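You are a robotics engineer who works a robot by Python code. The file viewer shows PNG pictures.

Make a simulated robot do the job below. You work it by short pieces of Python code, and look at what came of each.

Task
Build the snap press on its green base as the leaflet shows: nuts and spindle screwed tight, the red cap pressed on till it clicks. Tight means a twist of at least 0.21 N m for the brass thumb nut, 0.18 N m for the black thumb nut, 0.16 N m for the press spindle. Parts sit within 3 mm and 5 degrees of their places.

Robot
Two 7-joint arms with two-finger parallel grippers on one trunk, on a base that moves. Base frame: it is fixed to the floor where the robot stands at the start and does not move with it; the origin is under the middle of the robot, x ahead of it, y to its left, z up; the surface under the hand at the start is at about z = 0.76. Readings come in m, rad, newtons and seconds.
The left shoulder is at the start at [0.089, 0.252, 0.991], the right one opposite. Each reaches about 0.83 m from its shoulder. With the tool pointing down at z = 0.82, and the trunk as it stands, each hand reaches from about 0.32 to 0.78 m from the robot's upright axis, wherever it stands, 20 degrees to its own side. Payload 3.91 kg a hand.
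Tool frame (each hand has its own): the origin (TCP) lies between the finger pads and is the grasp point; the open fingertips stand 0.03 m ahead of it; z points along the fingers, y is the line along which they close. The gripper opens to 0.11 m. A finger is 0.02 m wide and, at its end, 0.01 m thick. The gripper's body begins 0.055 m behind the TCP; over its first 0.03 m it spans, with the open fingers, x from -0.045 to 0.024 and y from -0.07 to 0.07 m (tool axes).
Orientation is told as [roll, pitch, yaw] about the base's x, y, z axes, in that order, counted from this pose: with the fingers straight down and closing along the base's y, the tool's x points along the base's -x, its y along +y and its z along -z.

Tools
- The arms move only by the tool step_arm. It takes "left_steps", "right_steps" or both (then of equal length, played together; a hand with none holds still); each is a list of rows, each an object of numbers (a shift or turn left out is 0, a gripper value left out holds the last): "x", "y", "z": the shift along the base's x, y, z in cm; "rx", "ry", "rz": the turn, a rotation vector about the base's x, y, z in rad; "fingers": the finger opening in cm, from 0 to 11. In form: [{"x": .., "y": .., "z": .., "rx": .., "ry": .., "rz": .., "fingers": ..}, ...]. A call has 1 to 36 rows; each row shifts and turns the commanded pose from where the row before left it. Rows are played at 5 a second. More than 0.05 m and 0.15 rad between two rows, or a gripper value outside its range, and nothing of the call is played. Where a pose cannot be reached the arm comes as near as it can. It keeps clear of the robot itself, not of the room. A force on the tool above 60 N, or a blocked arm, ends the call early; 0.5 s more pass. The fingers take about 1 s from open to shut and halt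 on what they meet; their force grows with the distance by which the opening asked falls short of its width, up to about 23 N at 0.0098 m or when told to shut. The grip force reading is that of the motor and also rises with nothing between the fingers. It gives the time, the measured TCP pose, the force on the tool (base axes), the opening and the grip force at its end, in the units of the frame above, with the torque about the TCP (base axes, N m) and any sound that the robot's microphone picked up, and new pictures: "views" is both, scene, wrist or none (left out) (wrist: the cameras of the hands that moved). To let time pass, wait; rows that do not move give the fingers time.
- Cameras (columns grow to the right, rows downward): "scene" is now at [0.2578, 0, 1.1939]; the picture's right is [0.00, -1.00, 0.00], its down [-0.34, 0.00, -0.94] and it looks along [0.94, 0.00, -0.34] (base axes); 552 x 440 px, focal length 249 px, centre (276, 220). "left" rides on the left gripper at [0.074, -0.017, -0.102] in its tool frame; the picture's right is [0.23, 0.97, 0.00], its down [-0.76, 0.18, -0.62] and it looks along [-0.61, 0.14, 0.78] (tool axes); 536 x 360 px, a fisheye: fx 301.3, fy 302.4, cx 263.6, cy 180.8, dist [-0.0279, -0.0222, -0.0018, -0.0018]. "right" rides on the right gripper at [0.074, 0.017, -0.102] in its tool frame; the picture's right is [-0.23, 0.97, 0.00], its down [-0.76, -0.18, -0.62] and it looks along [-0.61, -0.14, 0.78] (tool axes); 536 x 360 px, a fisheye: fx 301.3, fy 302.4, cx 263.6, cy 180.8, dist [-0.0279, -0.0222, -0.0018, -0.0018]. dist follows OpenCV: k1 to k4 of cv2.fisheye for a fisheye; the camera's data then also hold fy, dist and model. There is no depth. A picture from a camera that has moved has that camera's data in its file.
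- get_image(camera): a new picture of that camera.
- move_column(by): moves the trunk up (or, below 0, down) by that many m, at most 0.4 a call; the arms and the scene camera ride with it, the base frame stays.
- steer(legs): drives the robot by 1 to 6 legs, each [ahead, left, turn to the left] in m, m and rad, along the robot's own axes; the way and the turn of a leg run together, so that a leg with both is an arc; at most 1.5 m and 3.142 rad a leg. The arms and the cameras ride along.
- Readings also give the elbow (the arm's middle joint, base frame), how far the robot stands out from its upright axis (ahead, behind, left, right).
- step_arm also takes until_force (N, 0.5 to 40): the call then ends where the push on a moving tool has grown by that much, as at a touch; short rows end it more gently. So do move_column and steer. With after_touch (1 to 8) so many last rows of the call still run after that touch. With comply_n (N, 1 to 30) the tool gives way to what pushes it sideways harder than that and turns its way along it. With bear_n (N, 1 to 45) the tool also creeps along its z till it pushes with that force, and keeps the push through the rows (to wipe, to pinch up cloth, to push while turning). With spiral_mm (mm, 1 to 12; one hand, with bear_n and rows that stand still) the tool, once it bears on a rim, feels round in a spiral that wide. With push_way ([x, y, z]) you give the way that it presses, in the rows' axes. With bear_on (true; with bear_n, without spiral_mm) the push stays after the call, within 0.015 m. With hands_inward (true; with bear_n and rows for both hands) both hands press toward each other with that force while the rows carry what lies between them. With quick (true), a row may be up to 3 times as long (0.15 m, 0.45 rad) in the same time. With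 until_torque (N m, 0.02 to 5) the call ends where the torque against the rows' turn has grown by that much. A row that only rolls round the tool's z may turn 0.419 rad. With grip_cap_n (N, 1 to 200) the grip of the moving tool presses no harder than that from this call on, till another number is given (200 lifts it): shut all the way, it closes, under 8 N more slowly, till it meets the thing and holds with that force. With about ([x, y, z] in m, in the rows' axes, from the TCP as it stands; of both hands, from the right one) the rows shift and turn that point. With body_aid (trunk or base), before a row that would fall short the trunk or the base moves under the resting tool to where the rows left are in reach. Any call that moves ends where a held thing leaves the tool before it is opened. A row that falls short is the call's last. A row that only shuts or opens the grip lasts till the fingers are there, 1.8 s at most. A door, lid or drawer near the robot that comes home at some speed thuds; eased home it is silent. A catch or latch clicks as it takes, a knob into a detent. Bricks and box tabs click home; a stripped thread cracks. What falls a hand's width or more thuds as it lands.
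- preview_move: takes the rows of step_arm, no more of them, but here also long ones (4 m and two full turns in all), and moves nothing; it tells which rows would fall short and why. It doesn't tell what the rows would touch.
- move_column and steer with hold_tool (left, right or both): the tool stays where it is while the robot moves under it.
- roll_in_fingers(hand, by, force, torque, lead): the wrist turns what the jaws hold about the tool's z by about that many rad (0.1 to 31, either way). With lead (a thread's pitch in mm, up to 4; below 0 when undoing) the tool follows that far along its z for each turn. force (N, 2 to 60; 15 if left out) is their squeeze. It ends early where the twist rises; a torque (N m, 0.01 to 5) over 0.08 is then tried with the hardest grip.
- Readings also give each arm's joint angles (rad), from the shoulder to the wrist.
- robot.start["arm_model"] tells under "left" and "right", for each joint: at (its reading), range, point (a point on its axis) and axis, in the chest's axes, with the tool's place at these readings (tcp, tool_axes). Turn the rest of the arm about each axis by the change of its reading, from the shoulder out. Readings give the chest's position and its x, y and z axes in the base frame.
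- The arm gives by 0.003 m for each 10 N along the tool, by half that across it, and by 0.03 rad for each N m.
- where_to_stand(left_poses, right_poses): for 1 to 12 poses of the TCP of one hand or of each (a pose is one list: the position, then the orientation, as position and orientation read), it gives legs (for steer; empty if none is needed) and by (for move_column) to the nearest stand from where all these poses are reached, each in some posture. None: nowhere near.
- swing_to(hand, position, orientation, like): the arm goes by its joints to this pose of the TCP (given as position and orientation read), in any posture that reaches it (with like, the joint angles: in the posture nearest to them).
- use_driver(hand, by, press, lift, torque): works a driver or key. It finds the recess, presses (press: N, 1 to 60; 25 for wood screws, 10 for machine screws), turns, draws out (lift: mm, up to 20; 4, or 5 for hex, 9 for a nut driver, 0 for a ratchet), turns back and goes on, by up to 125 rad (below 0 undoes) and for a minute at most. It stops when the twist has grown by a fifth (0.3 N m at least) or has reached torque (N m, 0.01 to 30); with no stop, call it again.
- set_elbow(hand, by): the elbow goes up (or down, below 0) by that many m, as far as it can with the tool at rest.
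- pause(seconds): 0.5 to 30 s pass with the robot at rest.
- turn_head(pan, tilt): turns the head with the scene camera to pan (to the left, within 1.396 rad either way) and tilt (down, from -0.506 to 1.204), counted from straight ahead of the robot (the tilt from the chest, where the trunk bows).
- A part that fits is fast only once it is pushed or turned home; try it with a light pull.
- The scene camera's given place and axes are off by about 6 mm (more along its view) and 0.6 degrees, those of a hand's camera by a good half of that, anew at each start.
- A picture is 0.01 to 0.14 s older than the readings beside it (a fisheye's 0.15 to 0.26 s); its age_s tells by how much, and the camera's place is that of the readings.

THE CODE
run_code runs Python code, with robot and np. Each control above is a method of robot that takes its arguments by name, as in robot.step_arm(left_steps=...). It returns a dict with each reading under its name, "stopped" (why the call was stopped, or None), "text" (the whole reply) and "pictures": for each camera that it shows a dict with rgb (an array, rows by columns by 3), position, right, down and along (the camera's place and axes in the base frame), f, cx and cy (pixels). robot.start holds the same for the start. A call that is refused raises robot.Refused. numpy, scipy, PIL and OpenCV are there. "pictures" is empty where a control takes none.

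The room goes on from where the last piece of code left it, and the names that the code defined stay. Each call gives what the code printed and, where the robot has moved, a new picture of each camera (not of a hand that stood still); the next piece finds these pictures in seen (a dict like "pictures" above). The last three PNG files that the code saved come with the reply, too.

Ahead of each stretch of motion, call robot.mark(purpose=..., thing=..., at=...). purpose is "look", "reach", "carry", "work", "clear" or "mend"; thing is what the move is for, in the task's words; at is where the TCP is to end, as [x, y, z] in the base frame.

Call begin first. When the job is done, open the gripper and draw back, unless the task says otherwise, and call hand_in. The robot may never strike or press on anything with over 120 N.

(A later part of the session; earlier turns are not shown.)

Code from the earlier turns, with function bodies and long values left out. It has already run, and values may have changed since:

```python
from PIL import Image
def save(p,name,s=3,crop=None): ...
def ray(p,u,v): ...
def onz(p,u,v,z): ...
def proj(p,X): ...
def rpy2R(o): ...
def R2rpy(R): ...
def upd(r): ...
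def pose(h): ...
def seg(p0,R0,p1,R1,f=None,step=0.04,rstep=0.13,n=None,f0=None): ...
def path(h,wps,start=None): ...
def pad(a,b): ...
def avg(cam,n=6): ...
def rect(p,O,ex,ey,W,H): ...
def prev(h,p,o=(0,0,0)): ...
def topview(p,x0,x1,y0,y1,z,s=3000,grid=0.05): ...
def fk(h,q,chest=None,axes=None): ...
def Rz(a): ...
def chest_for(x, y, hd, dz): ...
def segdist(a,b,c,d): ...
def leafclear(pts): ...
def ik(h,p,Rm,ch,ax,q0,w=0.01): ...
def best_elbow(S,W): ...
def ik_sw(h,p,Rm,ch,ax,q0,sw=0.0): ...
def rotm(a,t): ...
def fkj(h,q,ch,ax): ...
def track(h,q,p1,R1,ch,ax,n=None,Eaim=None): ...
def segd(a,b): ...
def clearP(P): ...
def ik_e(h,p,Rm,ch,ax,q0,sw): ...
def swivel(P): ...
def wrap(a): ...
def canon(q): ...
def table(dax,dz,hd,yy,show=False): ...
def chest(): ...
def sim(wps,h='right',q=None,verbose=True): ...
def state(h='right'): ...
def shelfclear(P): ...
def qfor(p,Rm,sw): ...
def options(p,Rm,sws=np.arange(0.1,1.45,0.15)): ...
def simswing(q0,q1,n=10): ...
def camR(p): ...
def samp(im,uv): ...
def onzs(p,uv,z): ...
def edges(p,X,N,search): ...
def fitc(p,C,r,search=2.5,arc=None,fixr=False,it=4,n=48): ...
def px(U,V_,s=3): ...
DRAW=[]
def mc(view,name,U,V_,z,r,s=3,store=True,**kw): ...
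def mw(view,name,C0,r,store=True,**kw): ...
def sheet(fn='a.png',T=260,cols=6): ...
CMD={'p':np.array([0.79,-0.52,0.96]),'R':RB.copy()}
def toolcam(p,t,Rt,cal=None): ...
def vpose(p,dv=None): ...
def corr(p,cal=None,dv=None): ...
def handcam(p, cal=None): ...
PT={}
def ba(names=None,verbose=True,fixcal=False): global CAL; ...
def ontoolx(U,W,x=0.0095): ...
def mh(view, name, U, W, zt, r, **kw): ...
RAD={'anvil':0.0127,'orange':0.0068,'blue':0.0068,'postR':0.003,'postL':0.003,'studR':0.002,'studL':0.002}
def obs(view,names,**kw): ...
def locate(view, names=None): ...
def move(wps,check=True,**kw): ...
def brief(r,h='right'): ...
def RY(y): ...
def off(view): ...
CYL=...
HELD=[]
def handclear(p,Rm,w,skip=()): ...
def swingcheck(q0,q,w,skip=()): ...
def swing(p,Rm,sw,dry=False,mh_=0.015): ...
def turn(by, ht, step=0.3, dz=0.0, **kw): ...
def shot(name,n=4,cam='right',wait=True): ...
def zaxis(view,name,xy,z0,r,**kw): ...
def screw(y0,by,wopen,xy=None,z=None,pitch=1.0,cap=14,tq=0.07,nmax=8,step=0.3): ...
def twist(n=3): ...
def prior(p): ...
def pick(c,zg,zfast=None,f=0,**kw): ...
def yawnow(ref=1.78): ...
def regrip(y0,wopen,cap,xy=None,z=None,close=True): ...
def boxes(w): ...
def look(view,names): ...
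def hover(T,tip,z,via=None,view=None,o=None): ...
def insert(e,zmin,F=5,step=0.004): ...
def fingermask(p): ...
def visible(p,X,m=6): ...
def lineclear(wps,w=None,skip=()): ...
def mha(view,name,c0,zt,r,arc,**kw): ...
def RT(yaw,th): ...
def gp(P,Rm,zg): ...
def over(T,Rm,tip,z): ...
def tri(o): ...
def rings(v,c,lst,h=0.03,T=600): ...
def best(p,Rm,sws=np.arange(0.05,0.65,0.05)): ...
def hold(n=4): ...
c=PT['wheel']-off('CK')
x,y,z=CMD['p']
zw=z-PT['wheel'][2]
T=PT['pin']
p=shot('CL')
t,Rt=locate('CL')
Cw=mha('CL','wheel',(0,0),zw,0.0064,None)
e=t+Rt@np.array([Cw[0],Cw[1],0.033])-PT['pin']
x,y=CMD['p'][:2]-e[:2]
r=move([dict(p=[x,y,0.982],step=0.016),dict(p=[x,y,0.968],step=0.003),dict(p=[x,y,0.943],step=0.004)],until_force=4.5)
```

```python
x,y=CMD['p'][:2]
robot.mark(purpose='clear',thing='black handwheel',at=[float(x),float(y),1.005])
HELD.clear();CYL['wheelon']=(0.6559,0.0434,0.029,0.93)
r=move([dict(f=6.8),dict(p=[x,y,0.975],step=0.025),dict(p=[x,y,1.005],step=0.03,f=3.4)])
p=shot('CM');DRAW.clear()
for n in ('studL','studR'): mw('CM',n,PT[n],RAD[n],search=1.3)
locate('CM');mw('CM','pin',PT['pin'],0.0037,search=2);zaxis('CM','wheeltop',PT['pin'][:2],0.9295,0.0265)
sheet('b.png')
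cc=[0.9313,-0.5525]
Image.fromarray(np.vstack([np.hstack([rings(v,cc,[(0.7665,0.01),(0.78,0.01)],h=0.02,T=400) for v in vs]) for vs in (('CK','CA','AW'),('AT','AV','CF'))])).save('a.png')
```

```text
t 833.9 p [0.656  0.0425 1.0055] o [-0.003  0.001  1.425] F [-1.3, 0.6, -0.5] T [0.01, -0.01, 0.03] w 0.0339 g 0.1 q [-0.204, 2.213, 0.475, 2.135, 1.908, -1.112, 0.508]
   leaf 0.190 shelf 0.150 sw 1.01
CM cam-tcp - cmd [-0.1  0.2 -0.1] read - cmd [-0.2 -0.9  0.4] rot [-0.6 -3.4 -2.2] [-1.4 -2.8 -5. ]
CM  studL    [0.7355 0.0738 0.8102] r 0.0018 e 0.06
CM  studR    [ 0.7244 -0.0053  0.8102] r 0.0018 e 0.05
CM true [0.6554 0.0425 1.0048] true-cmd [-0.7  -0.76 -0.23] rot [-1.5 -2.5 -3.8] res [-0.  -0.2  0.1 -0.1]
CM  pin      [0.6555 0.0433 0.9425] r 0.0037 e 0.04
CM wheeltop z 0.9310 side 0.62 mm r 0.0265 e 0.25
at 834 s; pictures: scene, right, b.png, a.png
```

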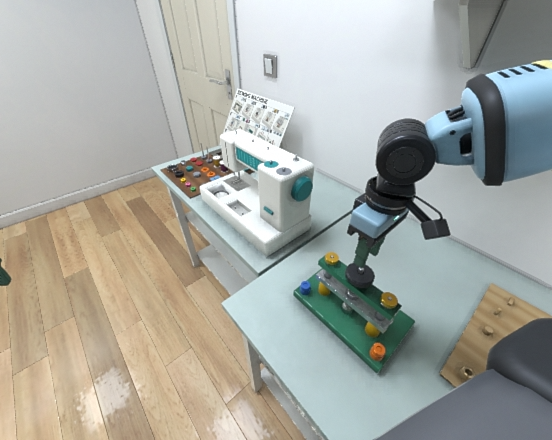

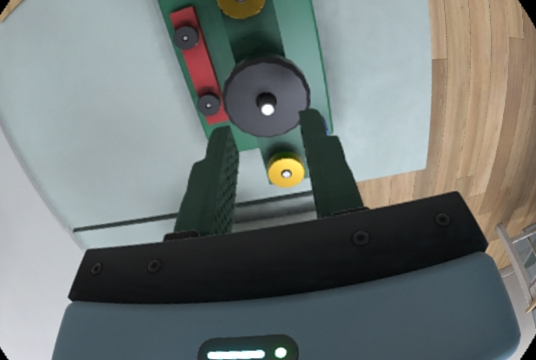

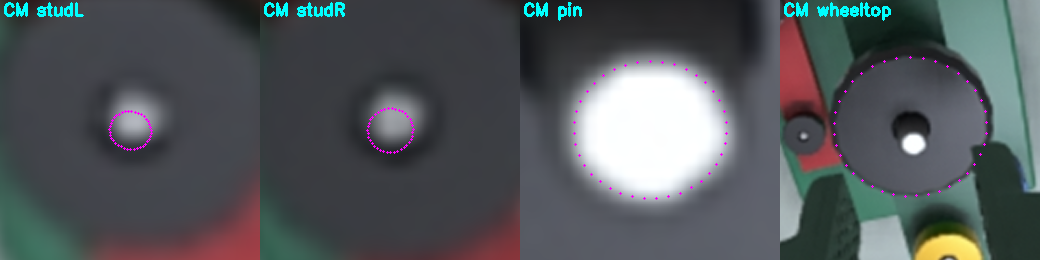

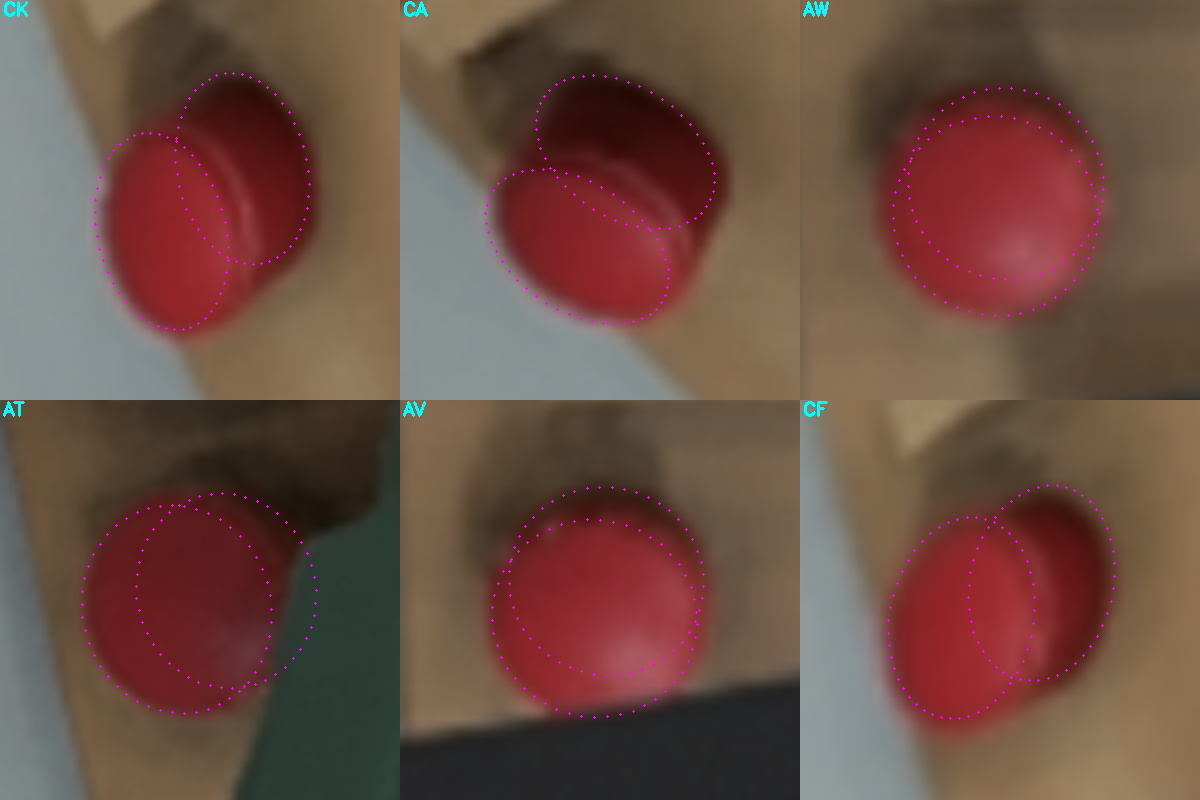

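```python
c=np.array([0.9315,-0.552,0.778])
robot.mark(purpose='reach',thing='red cap',at=[float(c[0]),float(c[1]),0.801])
options([c[0],c[1],0.85],RY(1.43),[0.4,0.5,0.6]);options([c[0],c[1],0.80],RY(1.43),[0.3,0.4,0.5])
r=swing([c[0],c[1],0.85],RY(1.43),0.5)
p=shot('CN');DRAW.clear()
save(p,'a.png',3)
Image.fromarray(rings('CN',c,[(0.7665,0.0108),(0.7775,0.0108)],h=0.02,T=700)).save('b.png')
```

```text
sw 0.40 [ 1.34  1.89 -2.12  0.91  2.65 -0.93 -1.76] margin 0.22 j5 leaf 0.153 shelf 0.221
 sw 0.50 [ 1.45  1.91 -2.14  0.91  2.53 -0.95 -1.71] margin 0.33 j5 leaf 0.151 shelf 0.226
 sw 0.60 [ 1.55  1.94 -2.14  0.91  2.41 -0.98 -1.67] margin 0.42 j3 leaf 0.148 shelf 0.233
 sw 0.30 [ 1.64  1.78 -2.52  0.79  2.77 -0.89 -1.83] margin 0.05 j3 leaf 0.133 shelf 0.250
 sw 0.40 [ 1.74  1.81 -2.52  0.79  2.65 -0.9  -1.78] margin 0.05 j3 leaf 0.132 shelf 0.255
 sw 0.50 [ 1.82  1.84 -2.51  0.79  2.53 -0.92 -1.74] margin 0.06 j3 leaf 0.129 shelf 0.261
swing leaf 0.151 sink 0.000 (0.0335, 'pin/finger') [ 1.45  1.91 -2.14  0.91  2.53 -0.95 -1.71]
t 839.9 p [ 0.9305 -0.5515  0.849 ] o [0.005 0.    1.427] F [-0.5, -0.1, 0.2] T [0.01, 0.03, 0.0] w 0.0339 g 0.0 q [1.478, 1.918, -2.147, 0.909, 2.505, -0.96, -1.703]
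   leaf 0.150 shelf 0.228 sw 0.52
CN cam-tcp - cmd [ 0.5  0.8 -1. ] read - cmd [-0.9  0.6 -1. ] rot [1.1 2.4 0. ] [ 0.7  4.9 -3. ]
at 840 s; pictures: scene, right, a.png, b.png
```

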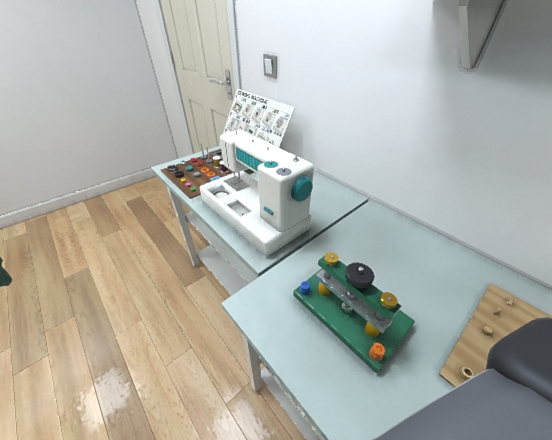

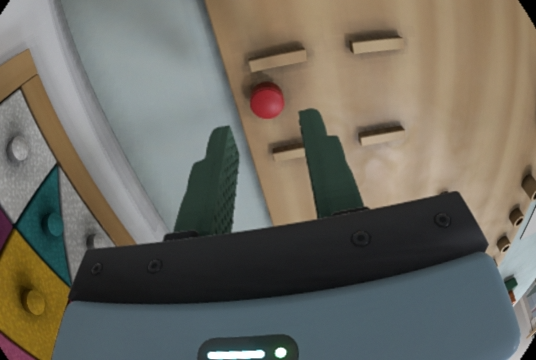

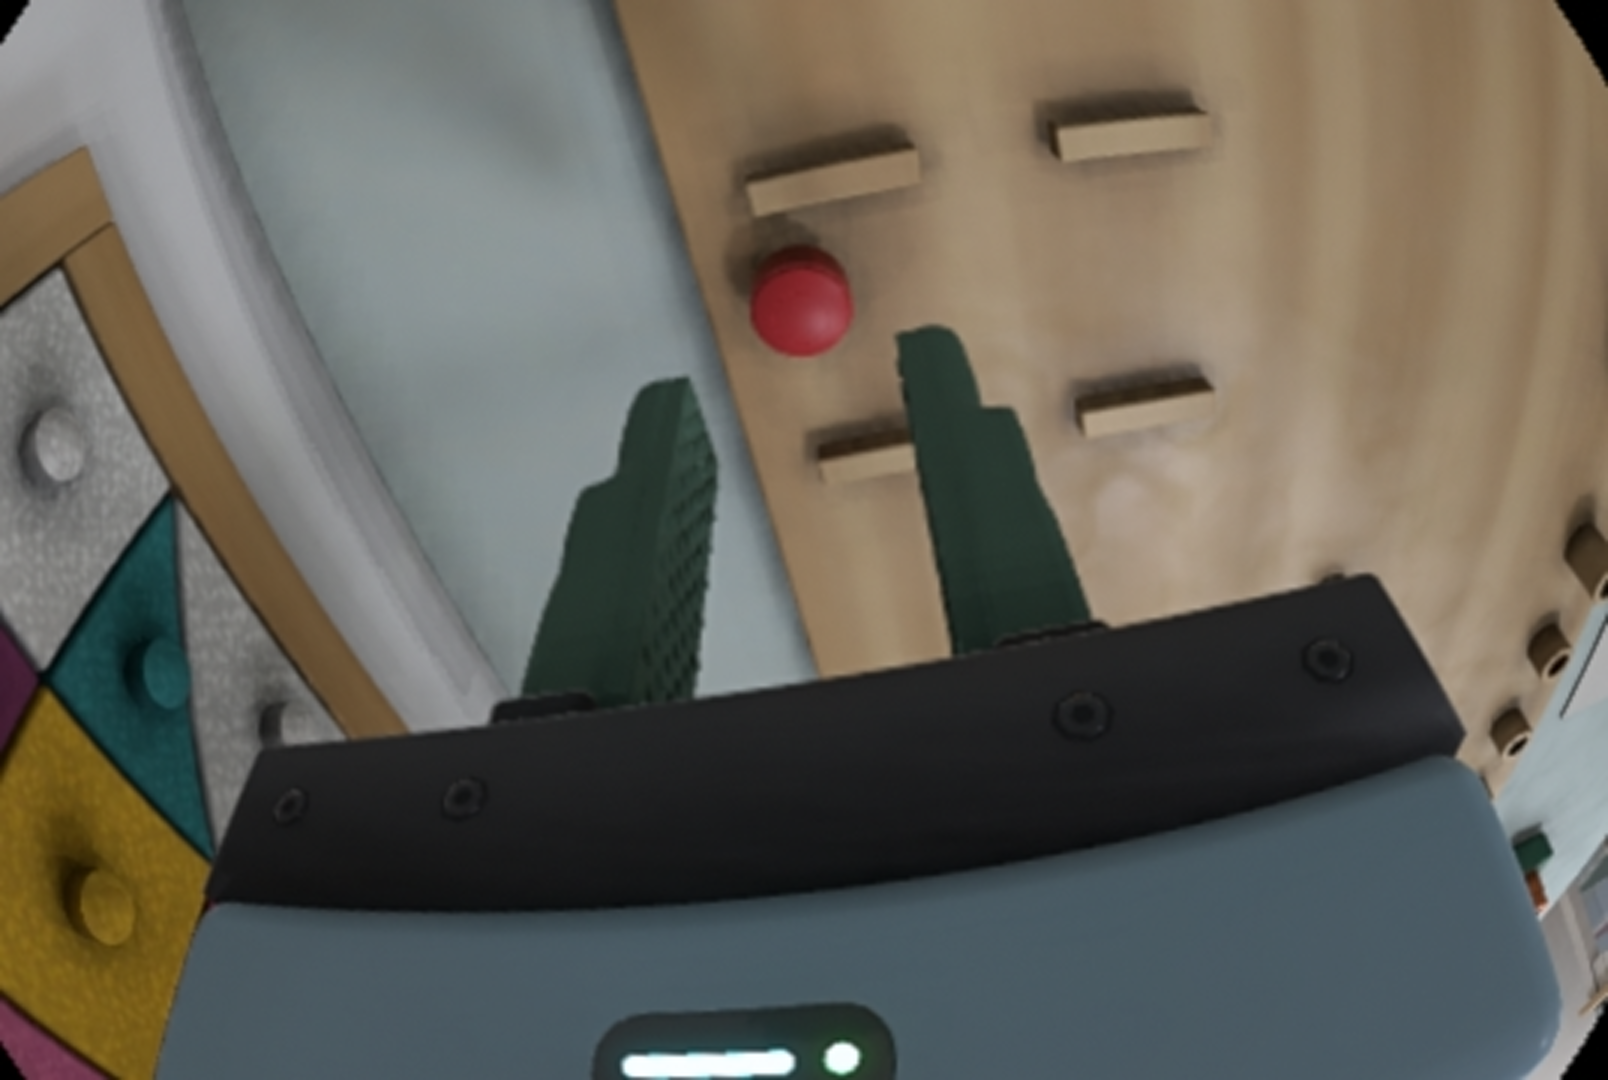

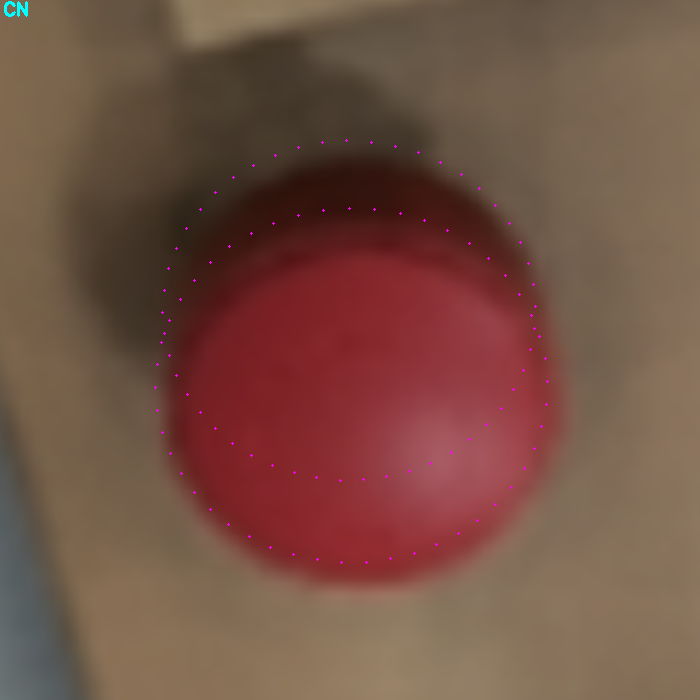

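```python
DRAW.clear()
C1,_=mw('CN','captop',[0.931,-0.551,0.7775],0.0109,store=False,arc=[(-0.3,3.1)],fixr=True)
C2,_=mw('CN','capbot',[0.931,-0.551,0.7665],0.0109,store=False,arc=[(3.4,5.8)],fixr=True)
sheet('b.png')
cc=(C1+C2)/2-off('CN');print(cc)
rows=path('right',[dict(p=[cc[0],cc[1],0.801],step=0.012)],start=(CMD['p'],CMD['R']))
pv=robot.preview_move(right_steps=rows)['text'];print(pv[:400])
assert pv.startswith('every row') and np.linalg.norm((C1-C2)[:2])<0.0015
r=pick(cc,0.801,zfast=0.82)
p=shot('CO');save(p,'a.png',10,crop=(215,95,325,190))
```

```text
CN  captop   [ 0.9314 -0.5505  0.7775] r 0.0109 e 0.06
CN  capbot   [ 0.9315 -0.5508  0.7665] r 0.0109 e 0.09
[ 0.9315 -0.5509  0.7724]
every row is in reach
t 841.2 p [ 0.9322 -0.5512  0.8201] o [0.005 0.    1.427] F [-0.4, 0.5, 0.3] T [-0.05, 0.01, 0.02] w 0.0339 g 0.1 q [1.71, 1.885, -2.334, 0.845, 2.452, -0.955, -1.696]
   leaf 0.137 shelf 0.251 sw 0.56
t 842.5 p [ 0.9326 -0.5513  0.8012] o [0.005 0.    1.427] F [-0.4, -0.7, -0.5] T [-0.04, -0.02, -0.02] w 0.0339 g 0.1 q [1.923, 1.887, -2.471, 0.794, 2.367, -0.967, -1.684]
   leaf 0.126 shelf 0.269 sw 0.64
t 843.0 p [ 0.9324 -0.5515  0.8012] o [0.005 0.    1.427] F [0.1, 0.5, 0.2] T [0.03, -0.02, 0.01] w 0.0208 g 22.7 q [1.923, 1.887, -2.471, 0.794, 2.367, -0.967, -1.684]
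   leaf 0.126 shelf 0.269 sw 0.64
CO cam-tcp - cmd [-0.4 -0.2 -1.6] read - cmd [ 1.  -0.4  0.2] rot [-0.2  2.5 -0.7] [ 0.7  4.9 -3. ]
at 844 s; pictures: scene, right, b.png, a.png
```

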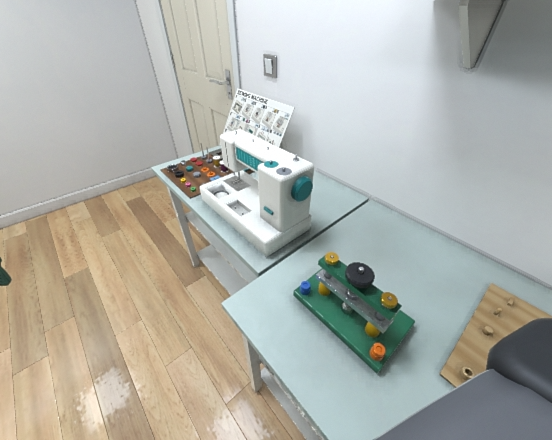

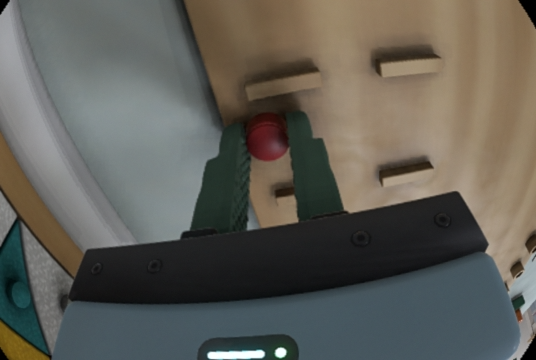

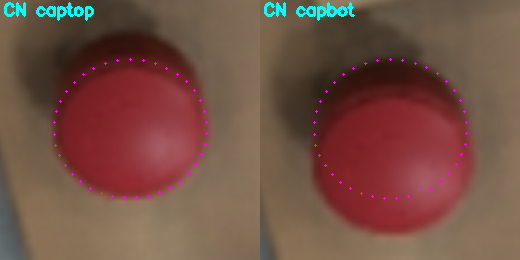

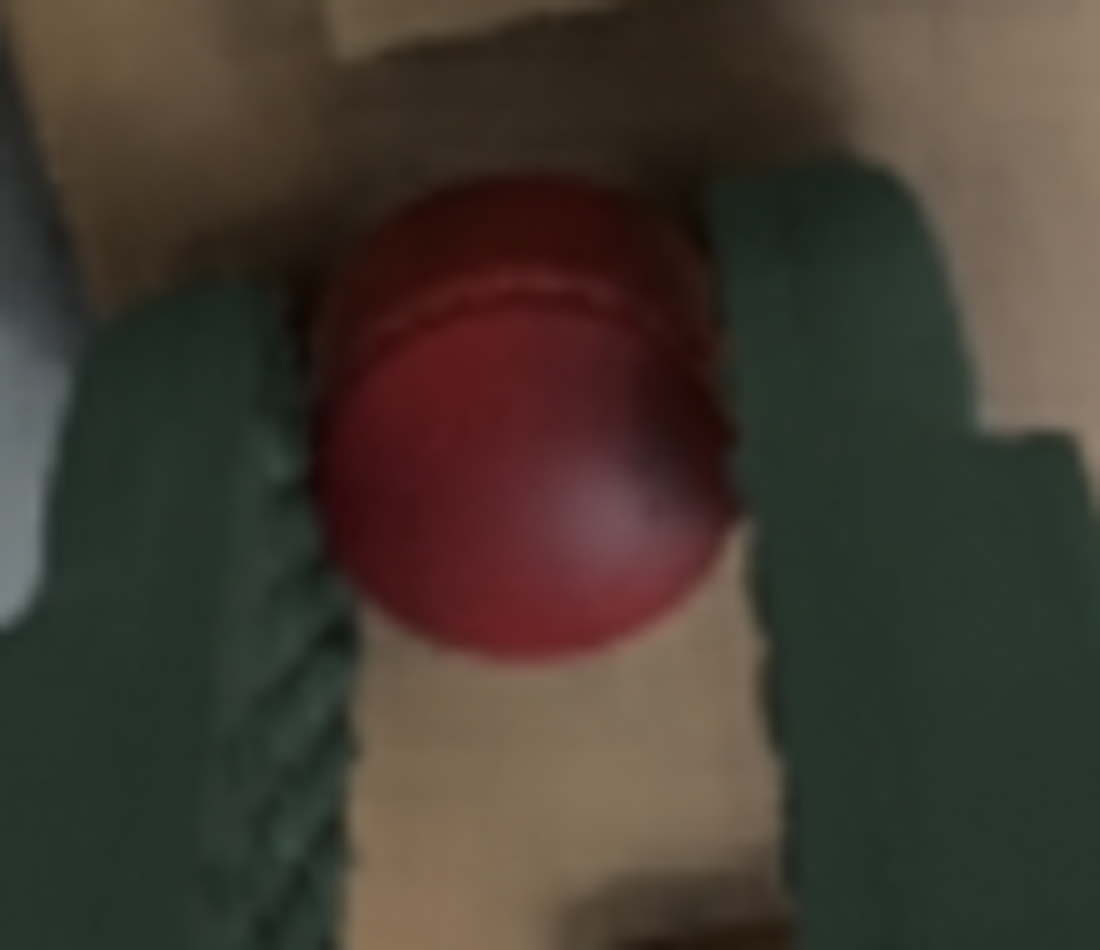

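```python
x,y,z=CMD['p'];zcb=z-0.7665;zct=z-0.7775;T=PT['pin']
robot.mark(purpose='carry',thing='red cap',at=[float(T[0]),float(T[1]),0.966])
r=move([dict(p=[x,y,z+0.012],step=0.006),dict(p=[x-0.03,y+0.04,0.92],step=0.03)])
HELD.append(('cap',(-0.011,-0.011,0.019),(0.011,0.011,0.035)))
r=swing([T[0],T[1],1.012],RY(1.43),1.04)
p=shot('CP');DRAW.clear()
for n in ('studL','studR'): mw('CP',n,PT[n],RAD[n],search=1.3)
mw('CP','pin',PT['pin'],0.0037,search=1.5)
t,Rt=locate('CP')
Cp_,_=mw('CP','pin',PT['pin'],0.0037,search=1.5,store=False)
Ca=mha('CP','captop',(0,0),zct,0.0109,[(-1.3,1.3)],fixr=True)
Cb=mha('CP','capbot',(0,0),zcb,0.0109,[(np.pi-1.1,np.pi+1.1)],fixr=True)
print(t+Rt@Ca-Cp_,t+Rt@Cb-Cp_)
sheet('b.png');save(p,'a.png',9,crop=(205,60,335,190))
```

```text
t 845.5 p [ 0.9023 -0.5104  0.9198] o [0.005 0.    1.427] F [-0.5, -0.3, 0.8] T [0.0, 0.0, 0.04] w 0.0208 g 22.6 q [1.412, 2.178, -1.773, 1.307, 2.128, -1.047, -1.381]
   leaf 0.177 shelf 0.197 sw 0.83
swing leaf 0.177 sink 0.000 (0.034, 'pin/cap') [-0.21  2.2   0.5   2.13  1.91 -1.14  0.5 ]
t 850.4 p [0.6558 0.0436 1.012 ] o [0.005 0.    1.425] F [0.4, -0.4, 1.4] T [-0.01, -0.03, 0.0] w 0.0208 g 22.7 q [-0.185, 2.21, 0.48, 2.129, 1.929, -1.129, 0.496]
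   leaf 0.189 shelf 0.151 sw 1.02
CP cam-tcp - cmd [ 1.  -1.2 -1. ] read - cmd [ 0.4  0.1 -0.2] rot [-2.1 -0.9 -2.4] [ 0.7  4.9 -3. ]
CP  studL    [0.7352 0.0731 0.8102] r 0.0020 e 0.06
CP  studR    [ 0.7243 -0.0062  0.8102] r 0.0019 e 0.06
CP  pin      [0.6559 0.0436 0.9425] r 0.0037 e 0.06
CP true [0.6561 0.0431 1.0114] true-cmd [ 0.21 -0.31 -0.58] rot [-0.6  3.3 -2.8] res [ 0.3 -0.1  0.2 -0.1 -0.3  0.1]
CP  pin      [0.6557 0.0434 0.9425] r 0.0037 e 0.06
CP captop tool [-0.0008 -0.0003  0.0235] r 0.0109 e 0.04
CP capbot tool [-0.0001 -0.0001  0.0345] r 0.0109 e 0.03
[0.0007 0.0004 0.0454] [ 0.0004 -0.0003  0.0344]
at 851 s; pictures: scene, right, b.png, a.png
```

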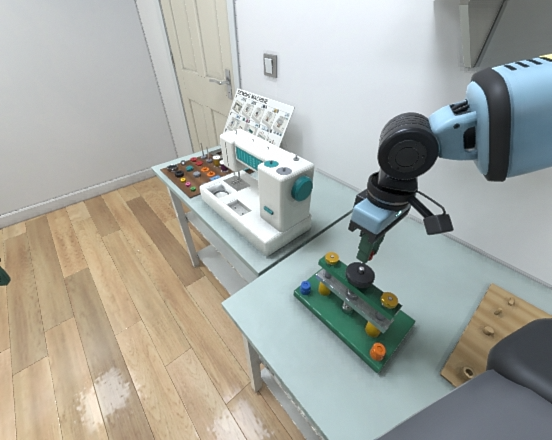

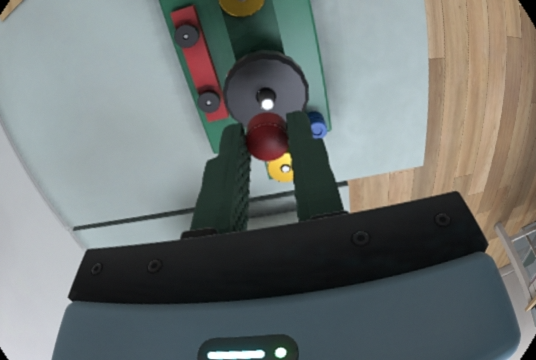

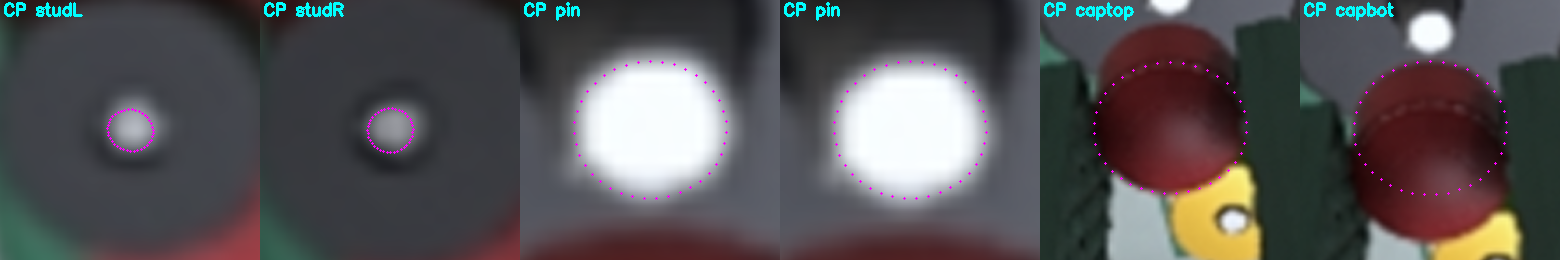

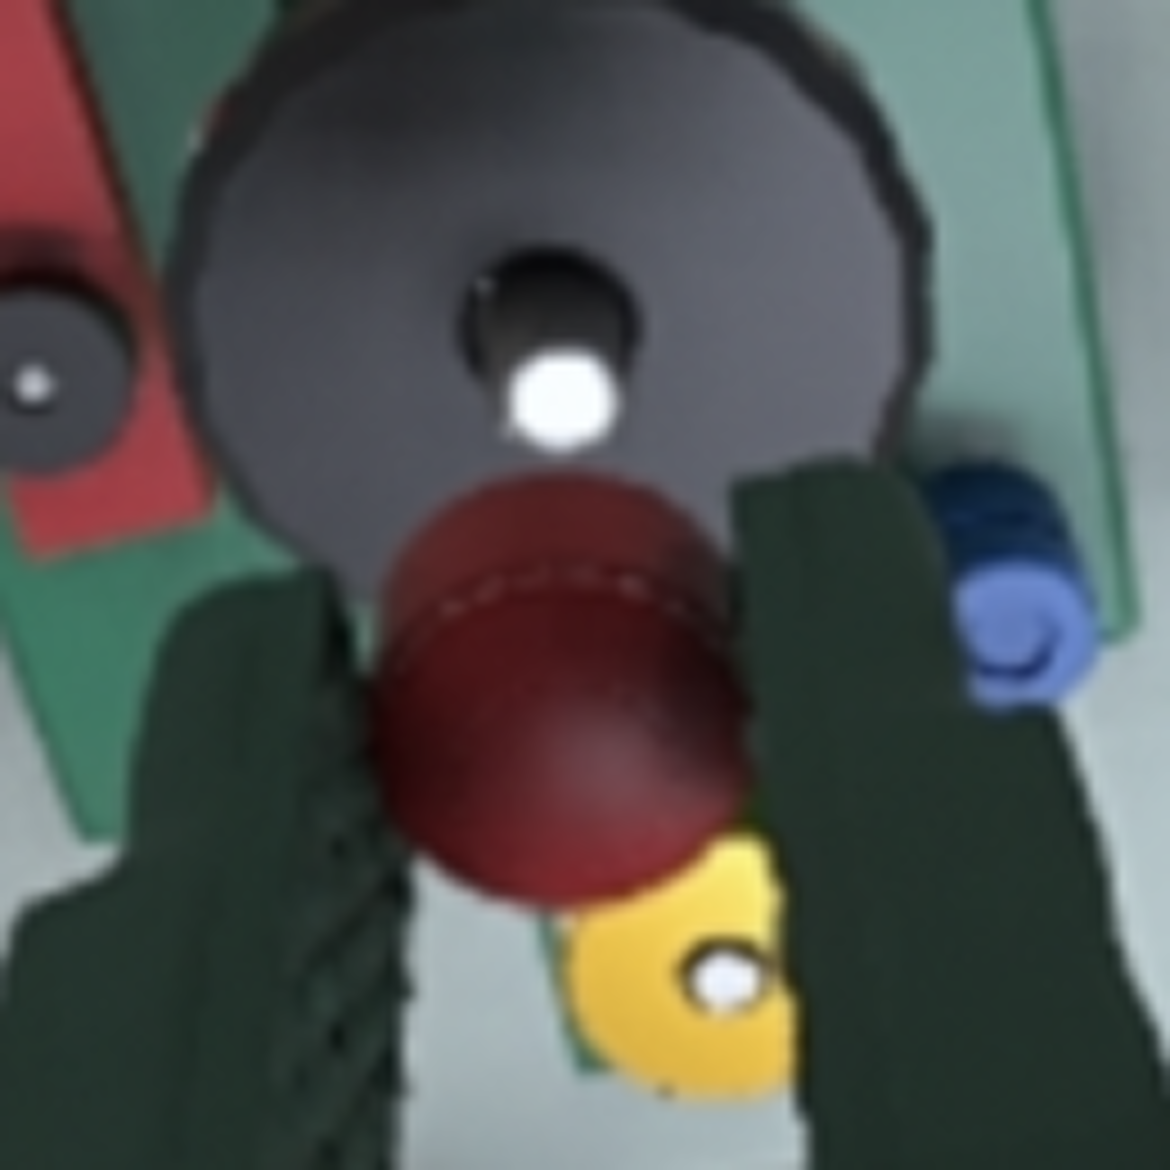

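```python
x,y=CMD['p'][:2]-np.array([0.0005,0.0])
r=move([dict(p=[x,y,0.983],step=0.015),dict(p=[x,y,0.962],step=0.003)],until_force=4)
print(r['text'].split('\n')[-2:])
```

```text
t 854.3 p [0.6572 0.0437 0.9662] o [0.005 0.    1.427] F [0.9, -0.7, 0.3] T [0.01, 0.02, 0.01] w 0.0208 g 23.0 q [-0.293, 2.229, 0.45, 2.133, 1.834, -1.019, 0.541] stopped in row 10 (right hand): the force on the tool changed by as much as was asked; the commanded pose now lies on the row's line, as far along as the tool got
   leaf 0.186 shelf 0.153 sw 0.97
['head pan, tilt: [-0.4, 0.7]', "stopped in row 10 (right hand): the force on the tool changed by as much as was asked; the commanded pose now lies on the row's line, as far along as the tool got"]
at 854 s; pictures: scene, right
```

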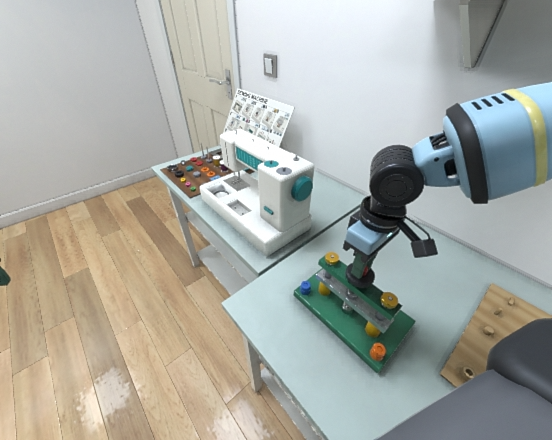

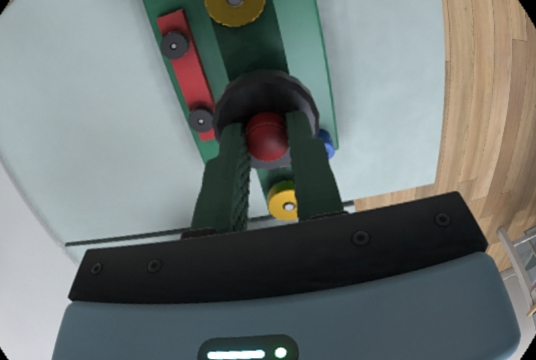

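```python
robot.mark(purpose='work',thing='red cap',at=[float(T[0]),float(T[1]),0.964])
x,y,z=CMD['p']
r=move([dict(p=[x,y,z-0.009],step=0.001)],until_force=18)
print(r['text'].split('\n')[-3:])
p=shot('CQ',wait=False);DRAW.clear();p['free']=False
Ca=mha('CQ','captop',(0,0),zct,0.0109,[(-1.3,1.3)],fixr=True)
Cb=mha('CQ','capbot',(0,0),zcb,0.0109,[(np.pi-1.1,np.pi+1.1)],fixr=True)
save(p,'a.png',9,crop=(205,60,335,190))
```

```text
t 857.1 p [0.6563 0.0436 0.9658] o [ 0.003 -0.001  1.425] F [-0.2, -1.1, 0.4] T [0.05, -0.04, -0.01] w 0.0208 g 23.3 q [-0.297, 2.231, 0.449, 2.133, 1.829, -1.014, 0.545] heard: snap stopped in row 10 (right hand): the force on the tool changed by as much as was asked; the commanded pose now lies on the row's line, as far along as the tool got
   leaf 0.186 shelf 0.153 sw 0.97
['head pan, tilt: [-0.4, 0.7]', 'heard: snap', "stopped in row 10 (right hand): the force on the tool changed by as much as was asked; the commanded pose now lies on the row's line, as far along as the tool got"]
CQ cam-tcp - cmd [ 0.7 -1.2 -2. ] read - cmd [0.9 0.2 0. ] rot [ 0.3  0.4 -3.4] [ 1.4  2.8 -5. ]
CQ captop tool [-0.0008 -0.0003  0.0235] r 0.0109 e 0.09
CQ capbot tool [ 0.     -0.0002  0.0345] r 0.0109 e 0.06
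at 857 s; pictures: scene, a.png
```

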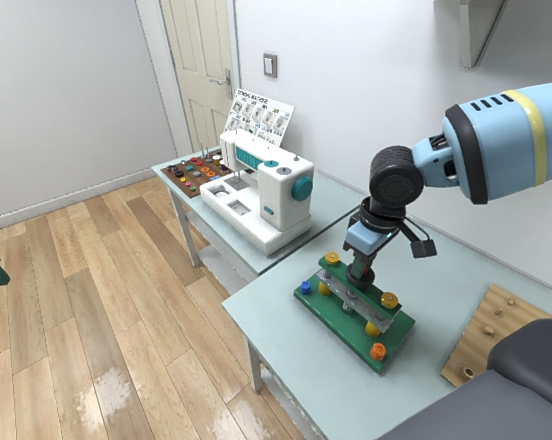

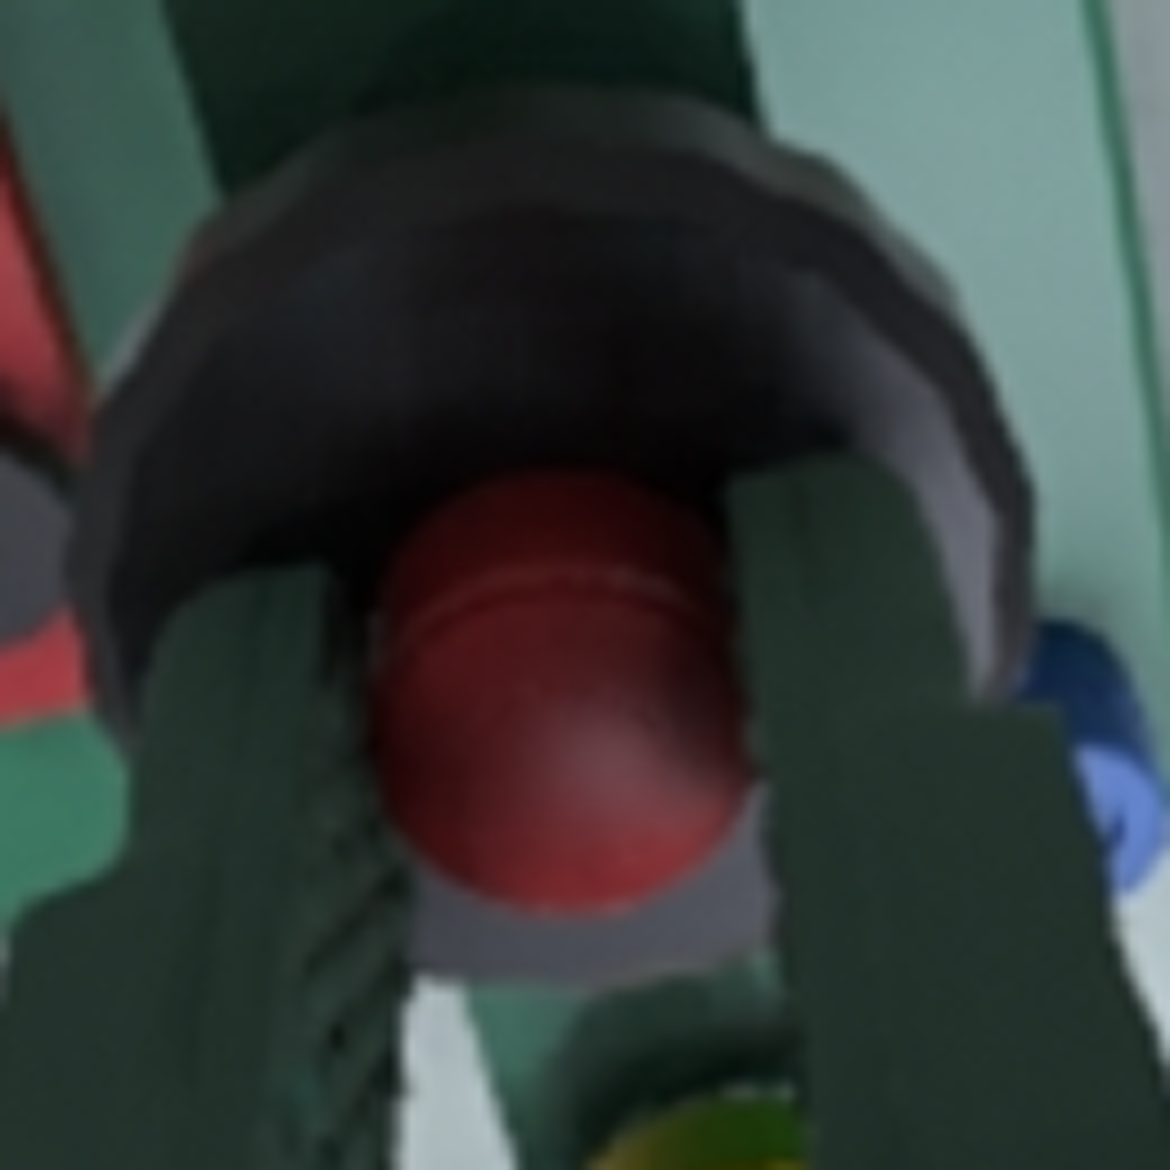

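```python
x,y,z=CMD['p']
r=move([dict(p=[x,y,z+0.005],step=0.001)],until_force=3)
print(r['text'].split('\n')[-3:])
```

```text
t 858.0 p [0.6564 0.0436 0.9658] o [ 0.003 -0.001  1.425] F [-0.9, 0.6, -0.8] T [0.06, -0.05, -0.04] w 0.0208 g 22.6 q [-0.297, 2.231, 0.449, 2.133, 1.829, -1.014, 0.543] stopped in row 2 (right hand): the force on the tool changed by as much as was asked; the commanded pose now lies on the row's line, as far along as the tool got
   leaf 0.186 shelf 0.153 sw 0.97
['chest axes: [[0.4086, 0.8181, -0.4046], [-0.8946, 0.4468, 0.0], [0.1807, 0.362, 0.9145]]', 'head pan, tilt: [-0.4, 0.7]', "stopped in row 2 (right hand): the force on the tool changed by as much as was asked; the commanded pose now lies on the row's line, as far along as the tool got"]
at 858 s; pictures: scene
```

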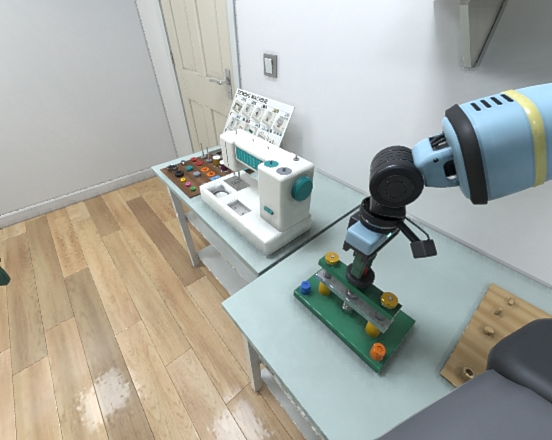

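```python
x,y,z=CMD['p']
P=[x+0.04,y+0.0,1.11]
options(P,RY(1.43),[1.0,1.1,1.2])
robot.mark(purpose='clear',thing='red cap',at=[float(v) for v in P])
HELD.clear()
r=move([dict(f=4.0),dict(p=[x,y,1.015],step=0.025,f=6.0),dict(p=P,step=0.035,f=8.0)])
p=shot('CR');DRAW.clear()
for n in ('studL','studR','postL','postR'):
    if visible(corr(p),PT[n]): mw('CR',n,PT[n],RAD[n] if 'stud' in n else 0.003,search=1.3)
locate('CR')
save(p,'a.png',5,crop=(140,0,440,220))
s=avg('scene',8);save(s,'b.png',8,crop=(280,240,430,385))
```

```text
sw 1.00 [ 0.06  2.27  0.4   1.94  2.17 -1.3   0.24] margin 0.29 j2 leaf 0.196 shelf 0.166
 sw 1.10 [ 0.    2.2   0.5   1.94  2.11 -1.37  0.28] margin 0.36 j2 leaf 0.193 shelf 0.154
 sw 1.20 [-0.07  2.13  0.62  1.94  2.05 -1.45  0.33] margin 0.43 j2 leaf 0.189 shelf 0.147
t 860.0 p [0.6968 0.0406 1.1091] o [ 0.001 -0.002  1.427] F [0.2, 0.0, 0.2] T [0.02, 0.04, 0.02] w 0.0798 g 0.1 q [-0.007, 2.178, 0.522, 1.953, 2.093, -1.388, 0.298]
   leaf 0.192 shelf 0.151 sw 1.13
CR cam-tcp - cmd [-0.2 -1.9 -1.8] read - cmd [ 1.3 -2.9 -1.2] rot [ 3.9 -0.6 -1.8] [ 2.1  0.7 -3. ]
CR  studL    [0.735  0.0743 0.8102] r 0.0020 e 0.13
CR  studR    [ 0.7241 -0.0053  0.8102] r 0.0019 e 0.05
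CR  postL    [0.6659 0.1137 0.9179] r 0.0024 e 0.10
CR true [0.6952 0.0419 1.1094] true-cmd [-0.21 -1.53 -0.62] rot [ 2.1  0.5 -2.5] res [ 0.  -0.1 -0.2 -0.3  0.2  0.1]
at 861 s; pictures: scene, right, a.png, b.png
```

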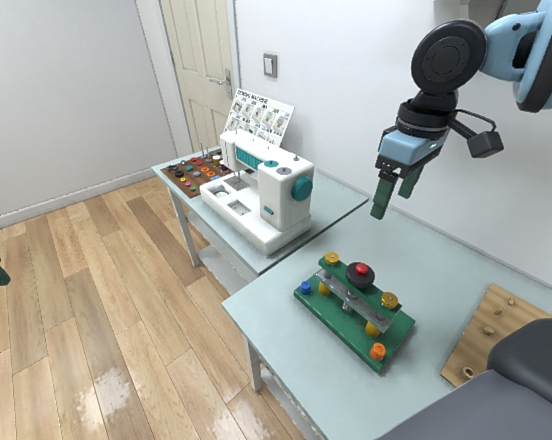

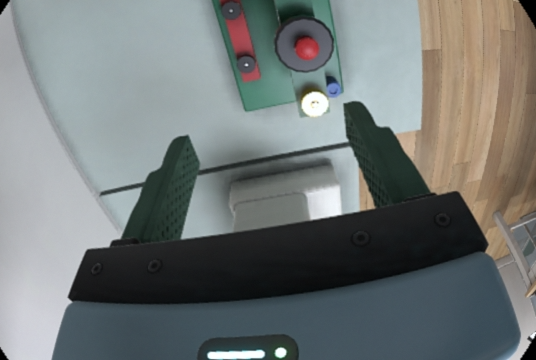

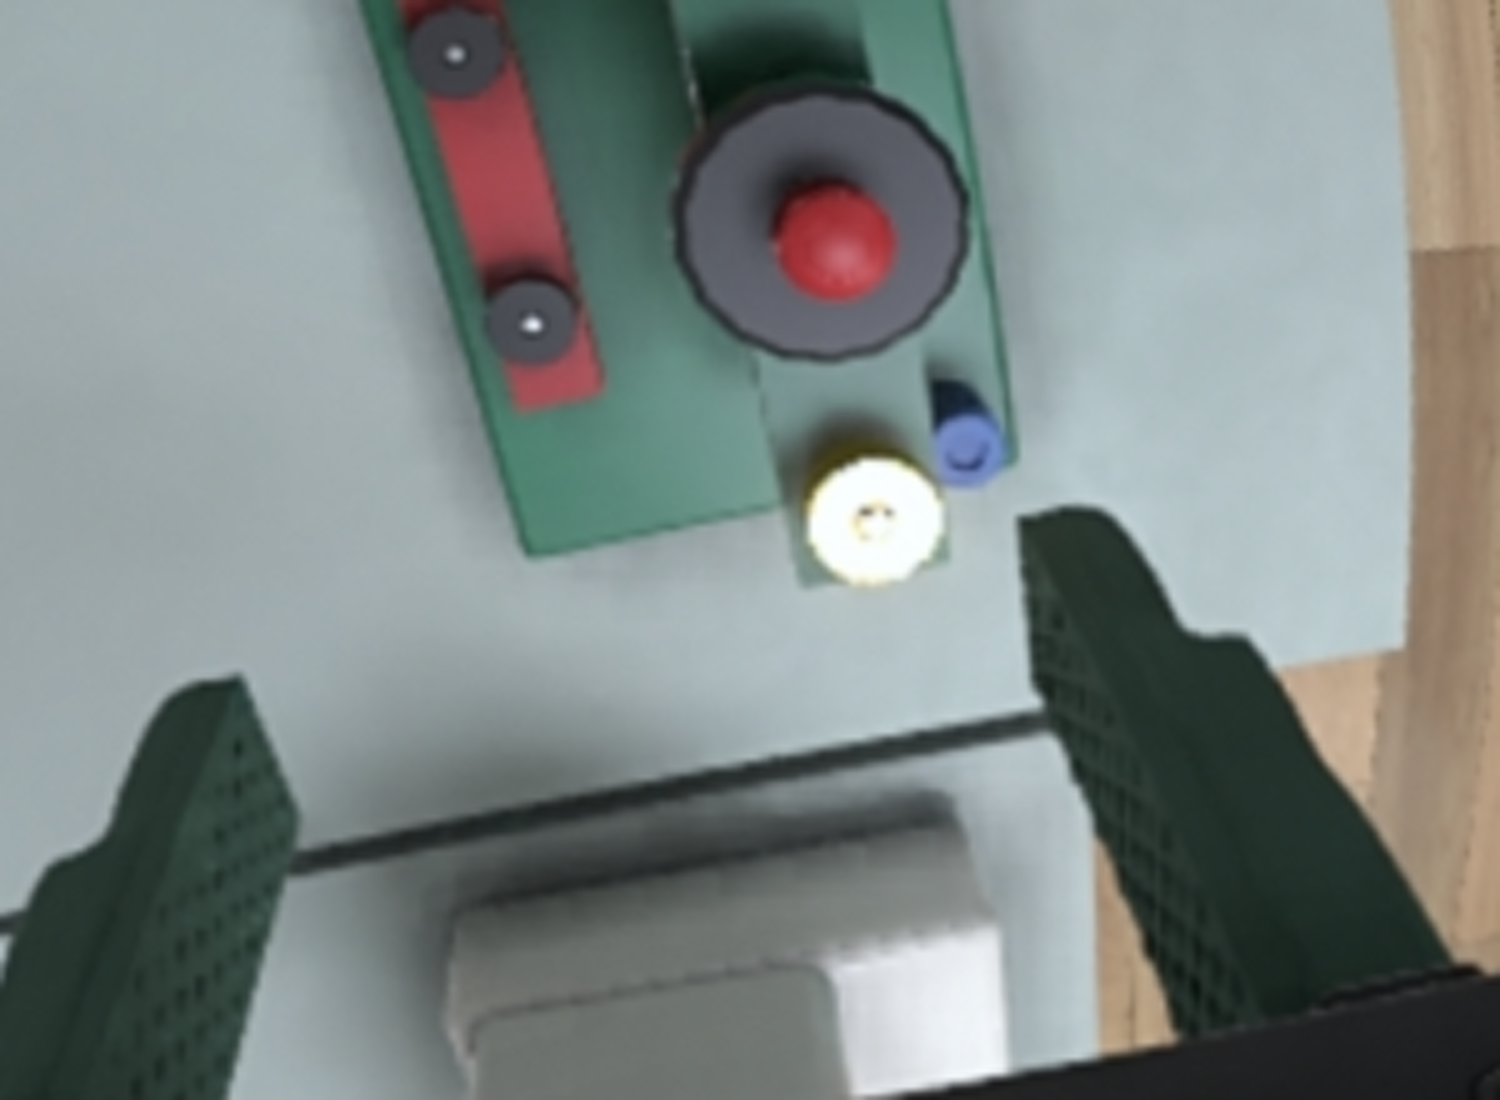

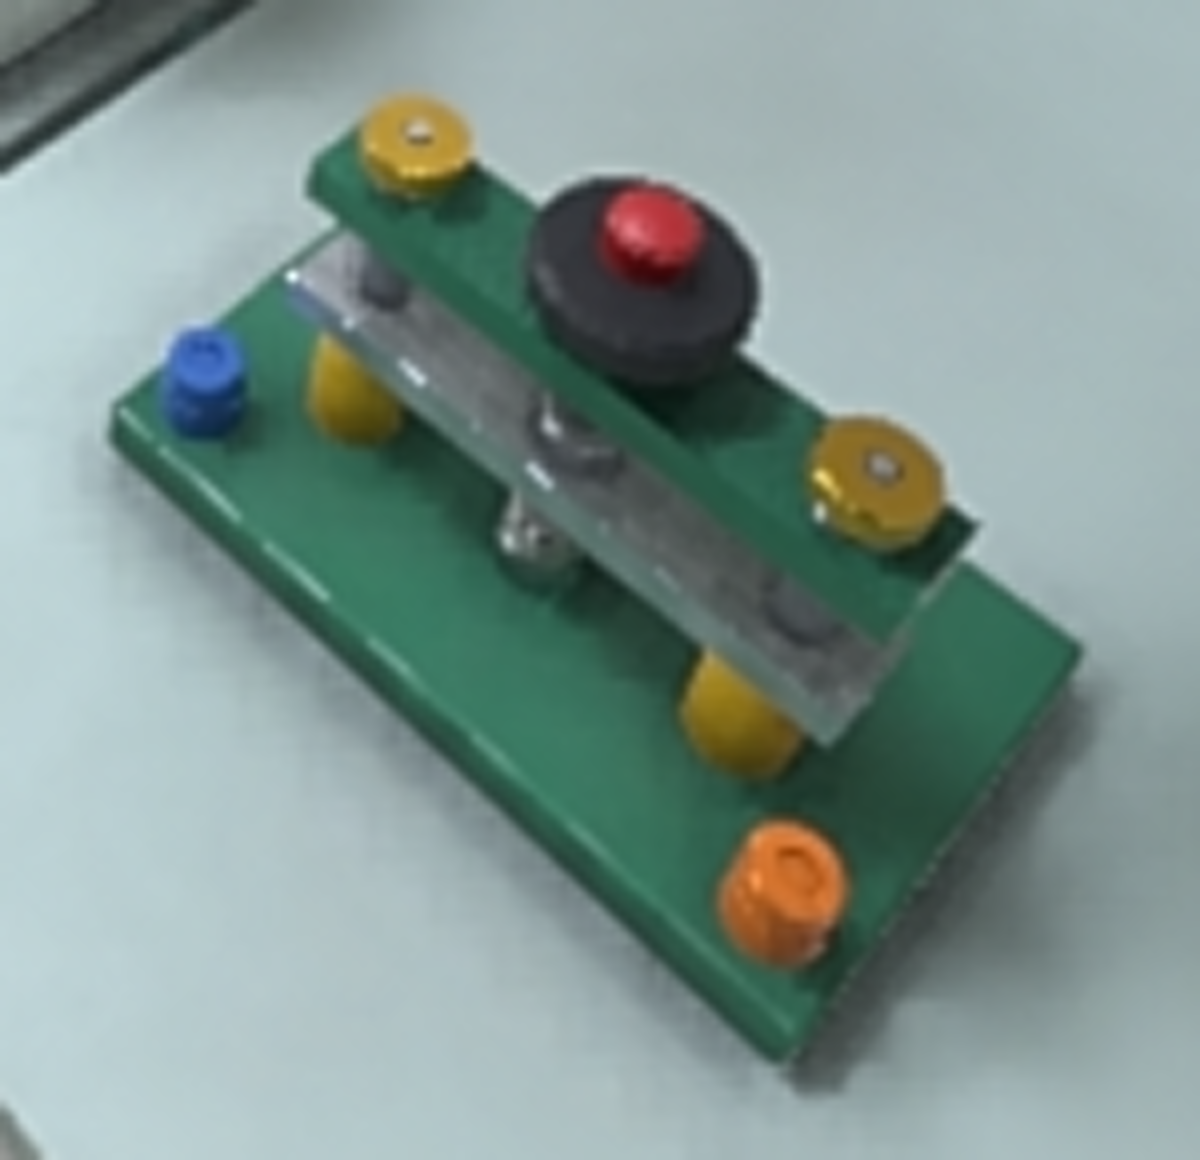

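Request:
hand_in()

```text
Handed in.
```

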